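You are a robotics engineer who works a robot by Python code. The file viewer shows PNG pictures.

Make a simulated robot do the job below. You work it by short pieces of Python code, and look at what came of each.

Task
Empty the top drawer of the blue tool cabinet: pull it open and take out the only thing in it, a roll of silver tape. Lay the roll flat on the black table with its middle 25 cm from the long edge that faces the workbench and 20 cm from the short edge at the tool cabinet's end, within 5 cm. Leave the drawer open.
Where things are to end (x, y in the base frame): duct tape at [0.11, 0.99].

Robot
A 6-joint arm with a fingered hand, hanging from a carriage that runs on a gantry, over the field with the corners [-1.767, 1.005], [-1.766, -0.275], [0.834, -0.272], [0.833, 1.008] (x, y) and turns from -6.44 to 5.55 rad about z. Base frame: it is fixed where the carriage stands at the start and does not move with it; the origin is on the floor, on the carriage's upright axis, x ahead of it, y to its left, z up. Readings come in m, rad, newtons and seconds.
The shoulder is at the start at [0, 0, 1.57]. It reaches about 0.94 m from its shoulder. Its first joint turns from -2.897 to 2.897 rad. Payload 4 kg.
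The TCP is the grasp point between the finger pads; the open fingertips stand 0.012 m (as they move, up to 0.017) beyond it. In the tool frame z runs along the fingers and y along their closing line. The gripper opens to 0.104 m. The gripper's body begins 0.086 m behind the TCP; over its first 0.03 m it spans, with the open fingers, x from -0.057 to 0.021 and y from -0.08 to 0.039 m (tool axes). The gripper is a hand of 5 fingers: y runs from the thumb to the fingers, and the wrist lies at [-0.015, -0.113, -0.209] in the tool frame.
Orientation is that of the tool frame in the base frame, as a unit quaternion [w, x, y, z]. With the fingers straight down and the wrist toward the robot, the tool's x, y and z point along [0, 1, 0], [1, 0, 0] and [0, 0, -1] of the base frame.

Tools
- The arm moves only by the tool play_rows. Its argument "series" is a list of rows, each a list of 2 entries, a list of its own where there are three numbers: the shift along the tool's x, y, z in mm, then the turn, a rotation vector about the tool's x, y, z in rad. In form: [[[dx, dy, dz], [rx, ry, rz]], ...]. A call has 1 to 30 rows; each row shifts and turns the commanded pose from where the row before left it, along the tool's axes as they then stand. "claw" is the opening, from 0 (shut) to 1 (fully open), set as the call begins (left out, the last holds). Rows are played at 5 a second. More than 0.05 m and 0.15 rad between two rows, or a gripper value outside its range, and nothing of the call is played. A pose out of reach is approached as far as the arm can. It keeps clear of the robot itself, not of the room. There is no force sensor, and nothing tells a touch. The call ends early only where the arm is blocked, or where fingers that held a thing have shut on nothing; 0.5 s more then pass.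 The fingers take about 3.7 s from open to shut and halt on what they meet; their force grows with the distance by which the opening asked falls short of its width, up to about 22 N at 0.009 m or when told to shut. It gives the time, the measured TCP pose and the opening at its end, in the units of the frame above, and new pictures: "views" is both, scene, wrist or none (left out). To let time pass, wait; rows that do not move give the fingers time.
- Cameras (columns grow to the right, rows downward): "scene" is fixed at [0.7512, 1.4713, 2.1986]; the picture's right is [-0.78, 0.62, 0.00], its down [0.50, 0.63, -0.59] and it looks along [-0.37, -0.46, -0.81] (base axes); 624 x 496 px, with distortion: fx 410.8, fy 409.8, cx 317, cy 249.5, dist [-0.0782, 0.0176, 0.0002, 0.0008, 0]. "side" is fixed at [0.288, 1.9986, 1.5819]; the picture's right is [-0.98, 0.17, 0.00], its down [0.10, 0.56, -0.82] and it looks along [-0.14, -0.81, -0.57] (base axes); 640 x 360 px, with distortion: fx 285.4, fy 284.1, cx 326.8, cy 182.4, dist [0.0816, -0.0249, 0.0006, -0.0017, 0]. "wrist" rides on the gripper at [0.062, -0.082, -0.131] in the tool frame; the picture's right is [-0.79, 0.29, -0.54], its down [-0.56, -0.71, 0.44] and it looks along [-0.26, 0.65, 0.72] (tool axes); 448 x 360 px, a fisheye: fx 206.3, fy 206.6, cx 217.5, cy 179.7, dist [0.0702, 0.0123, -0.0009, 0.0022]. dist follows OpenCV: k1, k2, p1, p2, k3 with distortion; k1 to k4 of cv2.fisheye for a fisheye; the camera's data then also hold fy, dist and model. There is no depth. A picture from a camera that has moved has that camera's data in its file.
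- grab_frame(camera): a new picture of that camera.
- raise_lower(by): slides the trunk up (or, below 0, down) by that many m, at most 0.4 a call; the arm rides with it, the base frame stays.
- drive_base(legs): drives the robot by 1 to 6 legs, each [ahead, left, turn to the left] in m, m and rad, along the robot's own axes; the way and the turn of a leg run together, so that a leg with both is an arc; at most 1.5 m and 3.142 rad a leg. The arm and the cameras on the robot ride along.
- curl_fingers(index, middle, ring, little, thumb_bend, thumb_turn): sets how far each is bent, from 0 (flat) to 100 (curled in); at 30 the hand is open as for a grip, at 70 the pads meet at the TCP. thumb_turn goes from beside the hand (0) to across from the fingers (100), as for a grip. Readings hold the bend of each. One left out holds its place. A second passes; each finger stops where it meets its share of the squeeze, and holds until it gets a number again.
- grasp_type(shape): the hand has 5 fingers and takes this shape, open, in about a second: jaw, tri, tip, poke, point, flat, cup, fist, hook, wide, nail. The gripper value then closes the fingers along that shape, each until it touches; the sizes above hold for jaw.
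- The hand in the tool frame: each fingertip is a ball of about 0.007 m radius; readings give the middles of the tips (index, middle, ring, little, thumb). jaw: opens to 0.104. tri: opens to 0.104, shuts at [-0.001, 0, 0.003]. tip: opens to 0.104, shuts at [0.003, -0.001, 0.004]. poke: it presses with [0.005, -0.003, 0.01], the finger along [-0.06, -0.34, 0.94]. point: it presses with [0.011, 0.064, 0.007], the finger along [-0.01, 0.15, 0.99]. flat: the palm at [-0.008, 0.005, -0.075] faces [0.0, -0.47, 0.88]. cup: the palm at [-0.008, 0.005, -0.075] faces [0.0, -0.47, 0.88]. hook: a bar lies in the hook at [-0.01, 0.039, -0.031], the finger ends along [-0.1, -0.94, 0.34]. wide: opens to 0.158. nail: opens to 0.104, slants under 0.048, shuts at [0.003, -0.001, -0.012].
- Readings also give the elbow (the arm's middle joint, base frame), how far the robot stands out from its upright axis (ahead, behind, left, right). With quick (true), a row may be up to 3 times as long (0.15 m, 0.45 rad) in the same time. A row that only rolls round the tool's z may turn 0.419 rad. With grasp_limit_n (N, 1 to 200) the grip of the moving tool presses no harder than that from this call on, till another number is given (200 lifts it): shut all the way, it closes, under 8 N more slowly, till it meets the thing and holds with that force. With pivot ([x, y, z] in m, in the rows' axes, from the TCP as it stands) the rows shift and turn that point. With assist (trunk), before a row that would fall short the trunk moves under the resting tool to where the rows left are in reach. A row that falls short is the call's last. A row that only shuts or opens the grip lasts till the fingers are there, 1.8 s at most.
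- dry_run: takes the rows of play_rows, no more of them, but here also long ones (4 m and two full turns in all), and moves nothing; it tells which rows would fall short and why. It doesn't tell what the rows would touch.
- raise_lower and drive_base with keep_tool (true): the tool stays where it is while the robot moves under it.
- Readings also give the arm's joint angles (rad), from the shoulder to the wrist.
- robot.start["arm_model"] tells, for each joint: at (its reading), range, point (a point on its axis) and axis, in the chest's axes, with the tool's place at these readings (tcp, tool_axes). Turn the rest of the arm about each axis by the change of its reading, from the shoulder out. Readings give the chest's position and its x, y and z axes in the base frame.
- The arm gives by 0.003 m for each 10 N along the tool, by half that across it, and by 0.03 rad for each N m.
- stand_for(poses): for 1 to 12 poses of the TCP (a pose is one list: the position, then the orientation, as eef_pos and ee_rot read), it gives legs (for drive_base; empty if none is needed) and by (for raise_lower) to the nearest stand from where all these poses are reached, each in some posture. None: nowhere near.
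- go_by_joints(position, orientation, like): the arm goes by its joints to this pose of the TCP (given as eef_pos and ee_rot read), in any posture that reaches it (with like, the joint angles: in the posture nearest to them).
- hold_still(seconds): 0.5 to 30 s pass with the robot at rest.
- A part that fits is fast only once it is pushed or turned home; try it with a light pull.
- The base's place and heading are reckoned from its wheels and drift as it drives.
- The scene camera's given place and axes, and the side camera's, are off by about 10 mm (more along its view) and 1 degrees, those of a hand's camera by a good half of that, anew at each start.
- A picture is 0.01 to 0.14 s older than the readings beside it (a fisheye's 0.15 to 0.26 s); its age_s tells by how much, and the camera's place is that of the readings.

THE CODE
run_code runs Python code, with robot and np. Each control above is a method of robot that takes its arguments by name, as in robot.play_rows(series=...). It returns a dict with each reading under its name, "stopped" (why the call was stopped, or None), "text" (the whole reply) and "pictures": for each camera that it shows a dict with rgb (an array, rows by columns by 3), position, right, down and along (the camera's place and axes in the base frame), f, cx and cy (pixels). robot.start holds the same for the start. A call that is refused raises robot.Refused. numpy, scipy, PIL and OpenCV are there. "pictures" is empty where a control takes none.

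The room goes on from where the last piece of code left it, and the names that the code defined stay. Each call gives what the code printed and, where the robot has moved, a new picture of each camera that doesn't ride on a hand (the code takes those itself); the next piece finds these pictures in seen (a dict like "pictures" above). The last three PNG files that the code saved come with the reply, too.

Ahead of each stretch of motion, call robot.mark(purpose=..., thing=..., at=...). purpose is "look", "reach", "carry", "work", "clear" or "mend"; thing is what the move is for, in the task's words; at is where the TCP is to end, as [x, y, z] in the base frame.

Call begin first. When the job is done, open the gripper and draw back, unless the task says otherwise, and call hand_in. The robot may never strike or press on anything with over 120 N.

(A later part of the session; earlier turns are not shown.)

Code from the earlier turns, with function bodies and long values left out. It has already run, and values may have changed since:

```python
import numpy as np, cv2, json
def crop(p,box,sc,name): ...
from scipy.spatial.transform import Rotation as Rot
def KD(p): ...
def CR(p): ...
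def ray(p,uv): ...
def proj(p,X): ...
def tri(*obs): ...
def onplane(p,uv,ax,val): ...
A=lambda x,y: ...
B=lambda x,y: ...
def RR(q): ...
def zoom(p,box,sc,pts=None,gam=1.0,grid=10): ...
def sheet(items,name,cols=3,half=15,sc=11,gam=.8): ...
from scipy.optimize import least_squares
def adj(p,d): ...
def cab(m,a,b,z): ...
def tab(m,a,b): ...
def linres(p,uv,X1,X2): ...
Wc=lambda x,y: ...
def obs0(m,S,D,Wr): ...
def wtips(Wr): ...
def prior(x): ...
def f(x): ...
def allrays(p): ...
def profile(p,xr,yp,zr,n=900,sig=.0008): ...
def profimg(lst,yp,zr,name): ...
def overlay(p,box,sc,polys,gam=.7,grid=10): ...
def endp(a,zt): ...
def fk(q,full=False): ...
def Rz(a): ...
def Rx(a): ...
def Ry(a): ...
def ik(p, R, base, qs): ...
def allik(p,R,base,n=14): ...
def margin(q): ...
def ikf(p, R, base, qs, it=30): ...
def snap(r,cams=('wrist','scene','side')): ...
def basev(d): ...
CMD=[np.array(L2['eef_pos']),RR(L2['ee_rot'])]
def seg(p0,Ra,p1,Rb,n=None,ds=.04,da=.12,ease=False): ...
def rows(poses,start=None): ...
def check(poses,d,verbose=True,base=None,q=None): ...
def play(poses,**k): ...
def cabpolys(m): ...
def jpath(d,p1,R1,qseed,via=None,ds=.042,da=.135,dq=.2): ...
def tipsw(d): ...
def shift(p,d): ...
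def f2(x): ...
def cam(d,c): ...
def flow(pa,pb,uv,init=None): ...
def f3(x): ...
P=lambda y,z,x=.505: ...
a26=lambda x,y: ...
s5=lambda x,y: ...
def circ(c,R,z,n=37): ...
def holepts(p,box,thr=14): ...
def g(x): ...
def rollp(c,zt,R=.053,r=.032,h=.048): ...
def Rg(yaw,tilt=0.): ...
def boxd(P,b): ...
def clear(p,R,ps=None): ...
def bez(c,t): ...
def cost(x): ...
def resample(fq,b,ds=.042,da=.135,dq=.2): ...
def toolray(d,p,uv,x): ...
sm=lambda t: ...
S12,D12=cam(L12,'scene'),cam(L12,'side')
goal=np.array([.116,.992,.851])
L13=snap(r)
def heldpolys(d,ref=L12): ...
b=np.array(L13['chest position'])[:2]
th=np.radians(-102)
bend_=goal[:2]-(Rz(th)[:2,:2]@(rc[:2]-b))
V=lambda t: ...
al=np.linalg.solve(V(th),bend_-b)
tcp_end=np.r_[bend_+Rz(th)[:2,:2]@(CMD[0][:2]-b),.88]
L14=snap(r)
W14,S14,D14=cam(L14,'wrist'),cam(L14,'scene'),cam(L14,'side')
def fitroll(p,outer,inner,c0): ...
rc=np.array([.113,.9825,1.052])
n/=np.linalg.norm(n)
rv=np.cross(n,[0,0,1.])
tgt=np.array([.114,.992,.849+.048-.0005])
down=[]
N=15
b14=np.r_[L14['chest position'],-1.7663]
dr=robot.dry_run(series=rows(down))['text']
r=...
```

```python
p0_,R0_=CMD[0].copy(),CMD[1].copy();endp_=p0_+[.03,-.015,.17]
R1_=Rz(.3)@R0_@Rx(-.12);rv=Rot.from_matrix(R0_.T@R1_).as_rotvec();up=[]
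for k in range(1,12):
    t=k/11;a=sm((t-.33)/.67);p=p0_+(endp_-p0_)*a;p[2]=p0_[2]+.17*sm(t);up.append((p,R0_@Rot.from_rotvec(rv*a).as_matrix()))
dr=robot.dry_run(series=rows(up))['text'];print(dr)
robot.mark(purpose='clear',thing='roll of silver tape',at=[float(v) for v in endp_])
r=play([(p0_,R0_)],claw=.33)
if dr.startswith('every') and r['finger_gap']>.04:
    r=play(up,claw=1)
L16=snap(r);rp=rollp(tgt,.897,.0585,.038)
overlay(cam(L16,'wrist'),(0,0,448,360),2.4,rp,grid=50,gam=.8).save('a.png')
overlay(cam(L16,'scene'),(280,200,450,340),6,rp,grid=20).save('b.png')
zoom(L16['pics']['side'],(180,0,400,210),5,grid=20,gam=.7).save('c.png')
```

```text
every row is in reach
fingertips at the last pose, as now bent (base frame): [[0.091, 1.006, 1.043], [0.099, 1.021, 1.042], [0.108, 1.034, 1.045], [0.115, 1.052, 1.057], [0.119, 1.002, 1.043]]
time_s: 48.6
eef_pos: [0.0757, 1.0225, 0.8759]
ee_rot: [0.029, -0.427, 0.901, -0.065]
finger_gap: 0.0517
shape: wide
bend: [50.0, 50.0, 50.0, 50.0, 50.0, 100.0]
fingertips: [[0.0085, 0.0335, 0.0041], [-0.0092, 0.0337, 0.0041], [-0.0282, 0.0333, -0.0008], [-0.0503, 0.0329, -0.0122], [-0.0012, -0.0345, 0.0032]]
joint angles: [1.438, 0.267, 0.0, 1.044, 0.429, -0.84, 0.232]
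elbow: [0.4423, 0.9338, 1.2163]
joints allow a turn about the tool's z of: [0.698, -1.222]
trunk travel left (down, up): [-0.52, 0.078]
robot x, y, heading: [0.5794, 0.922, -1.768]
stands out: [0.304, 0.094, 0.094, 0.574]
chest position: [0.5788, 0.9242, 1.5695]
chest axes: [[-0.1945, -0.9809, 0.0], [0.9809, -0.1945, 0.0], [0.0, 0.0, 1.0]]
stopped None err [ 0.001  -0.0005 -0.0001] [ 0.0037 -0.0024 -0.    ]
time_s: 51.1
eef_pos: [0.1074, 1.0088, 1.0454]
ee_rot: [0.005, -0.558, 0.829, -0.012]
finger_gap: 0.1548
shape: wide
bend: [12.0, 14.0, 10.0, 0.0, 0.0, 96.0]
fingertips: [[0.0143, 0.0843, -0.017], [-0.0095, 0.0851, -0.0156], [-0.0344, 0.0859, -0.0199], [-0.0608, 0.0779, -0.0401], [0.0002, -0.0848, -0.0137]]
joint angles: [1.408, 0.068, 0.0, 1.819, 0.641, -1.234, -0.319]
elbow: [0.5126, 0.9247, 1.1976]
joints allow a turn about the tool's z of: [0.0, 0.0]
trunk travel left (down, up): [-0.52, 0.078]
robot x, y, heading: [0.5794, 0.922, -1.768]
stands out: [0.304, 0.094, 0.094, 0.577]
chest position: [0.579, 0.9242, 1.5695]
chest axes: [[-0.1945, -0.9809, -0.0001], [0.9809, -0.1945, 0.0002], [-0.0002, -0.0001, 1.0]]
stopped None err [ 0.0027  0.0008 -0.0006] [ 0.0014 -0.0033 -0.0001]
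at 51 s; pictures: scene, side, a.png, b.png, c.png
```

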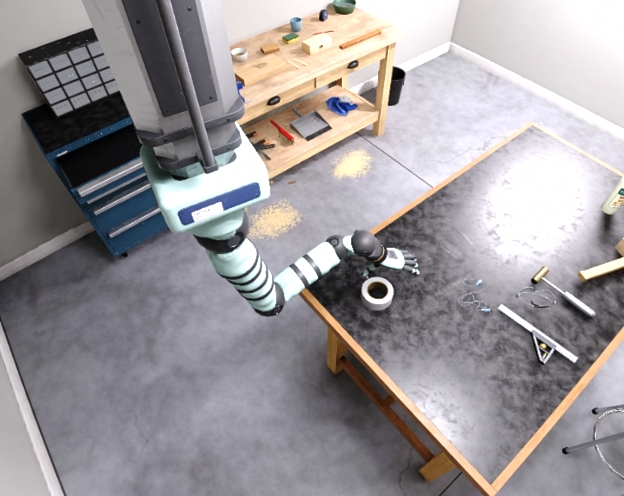

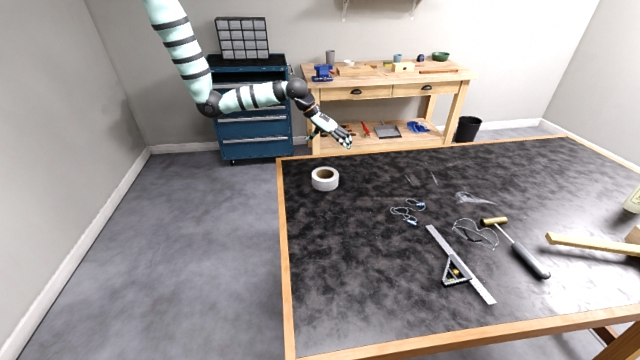

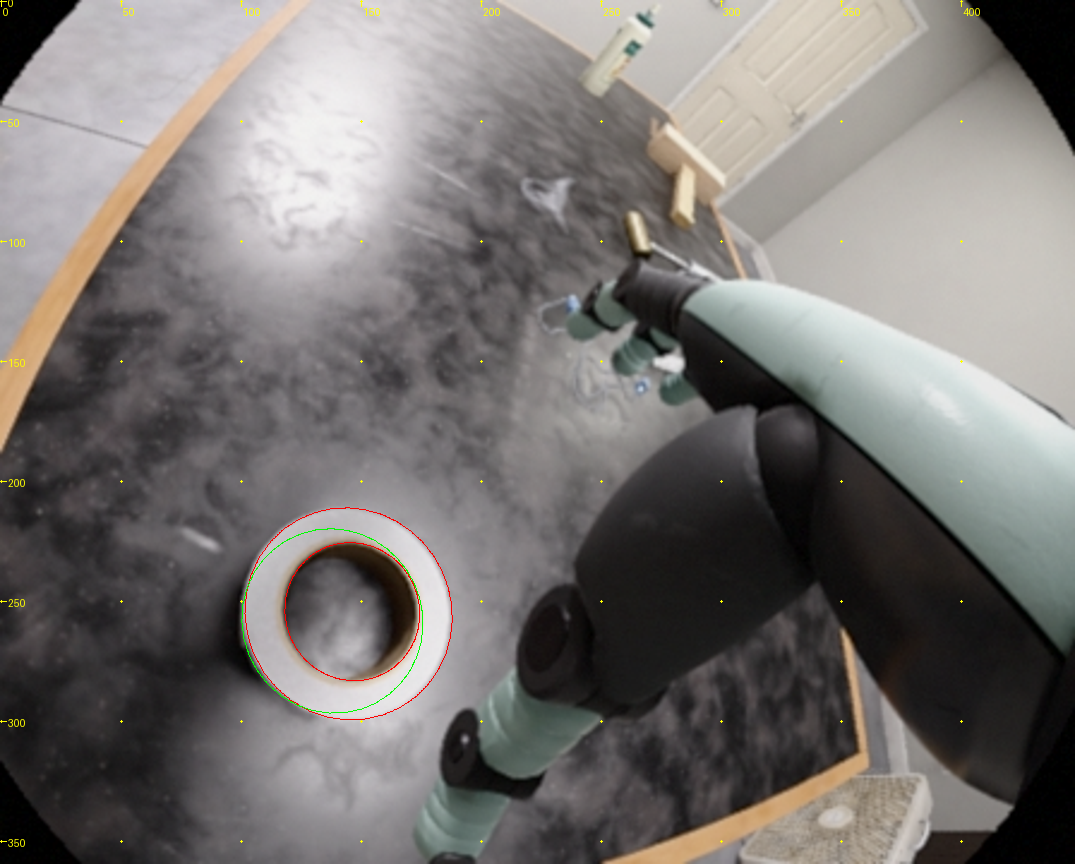

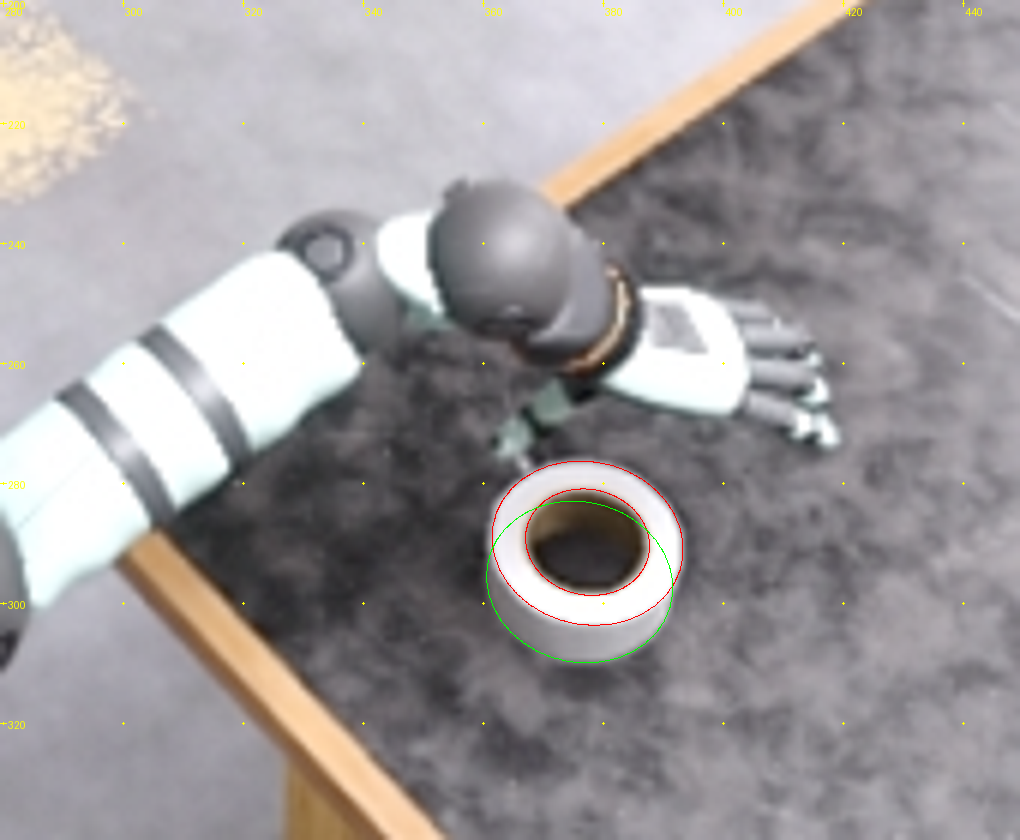

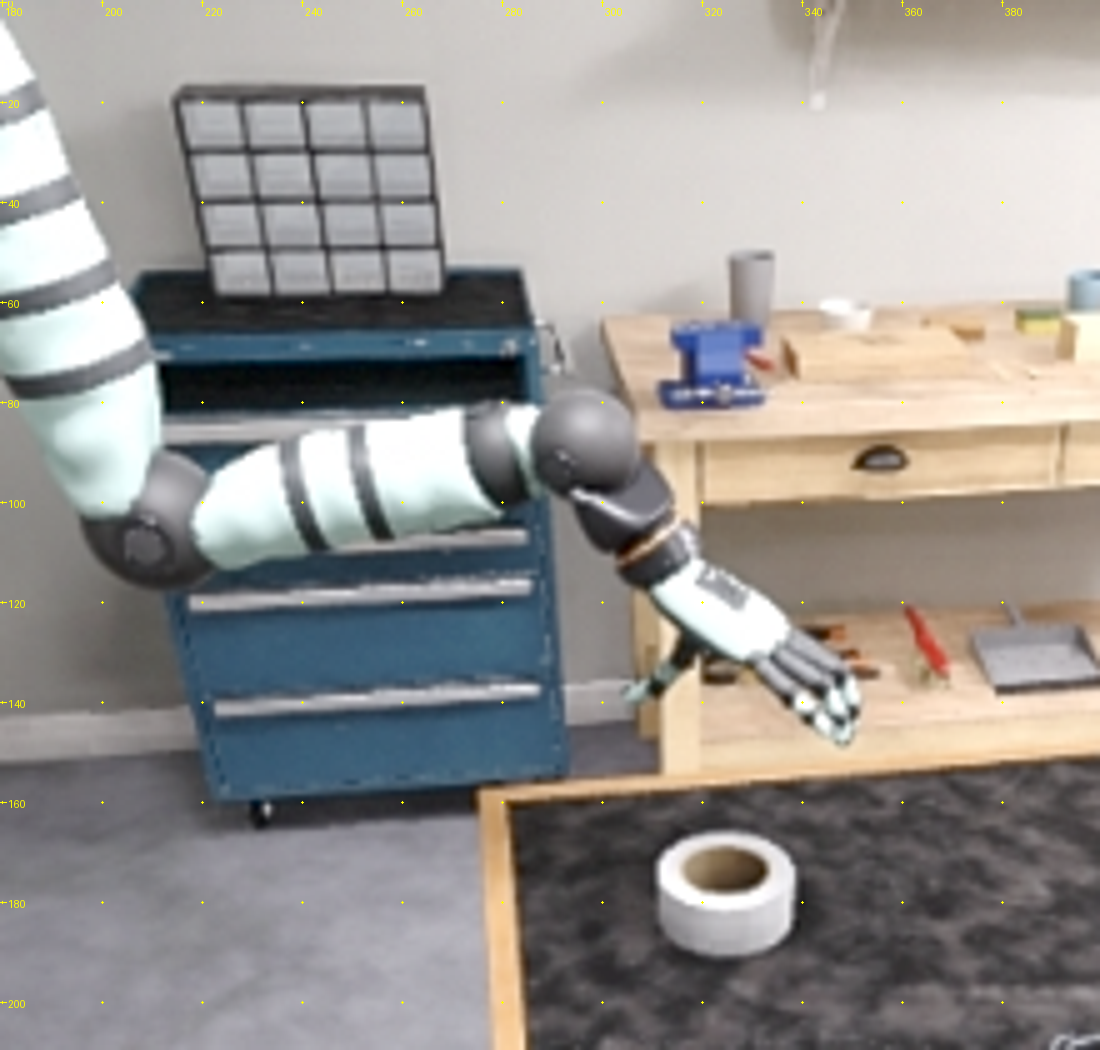

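Request:
hand_in()

```text
Handed in.
```

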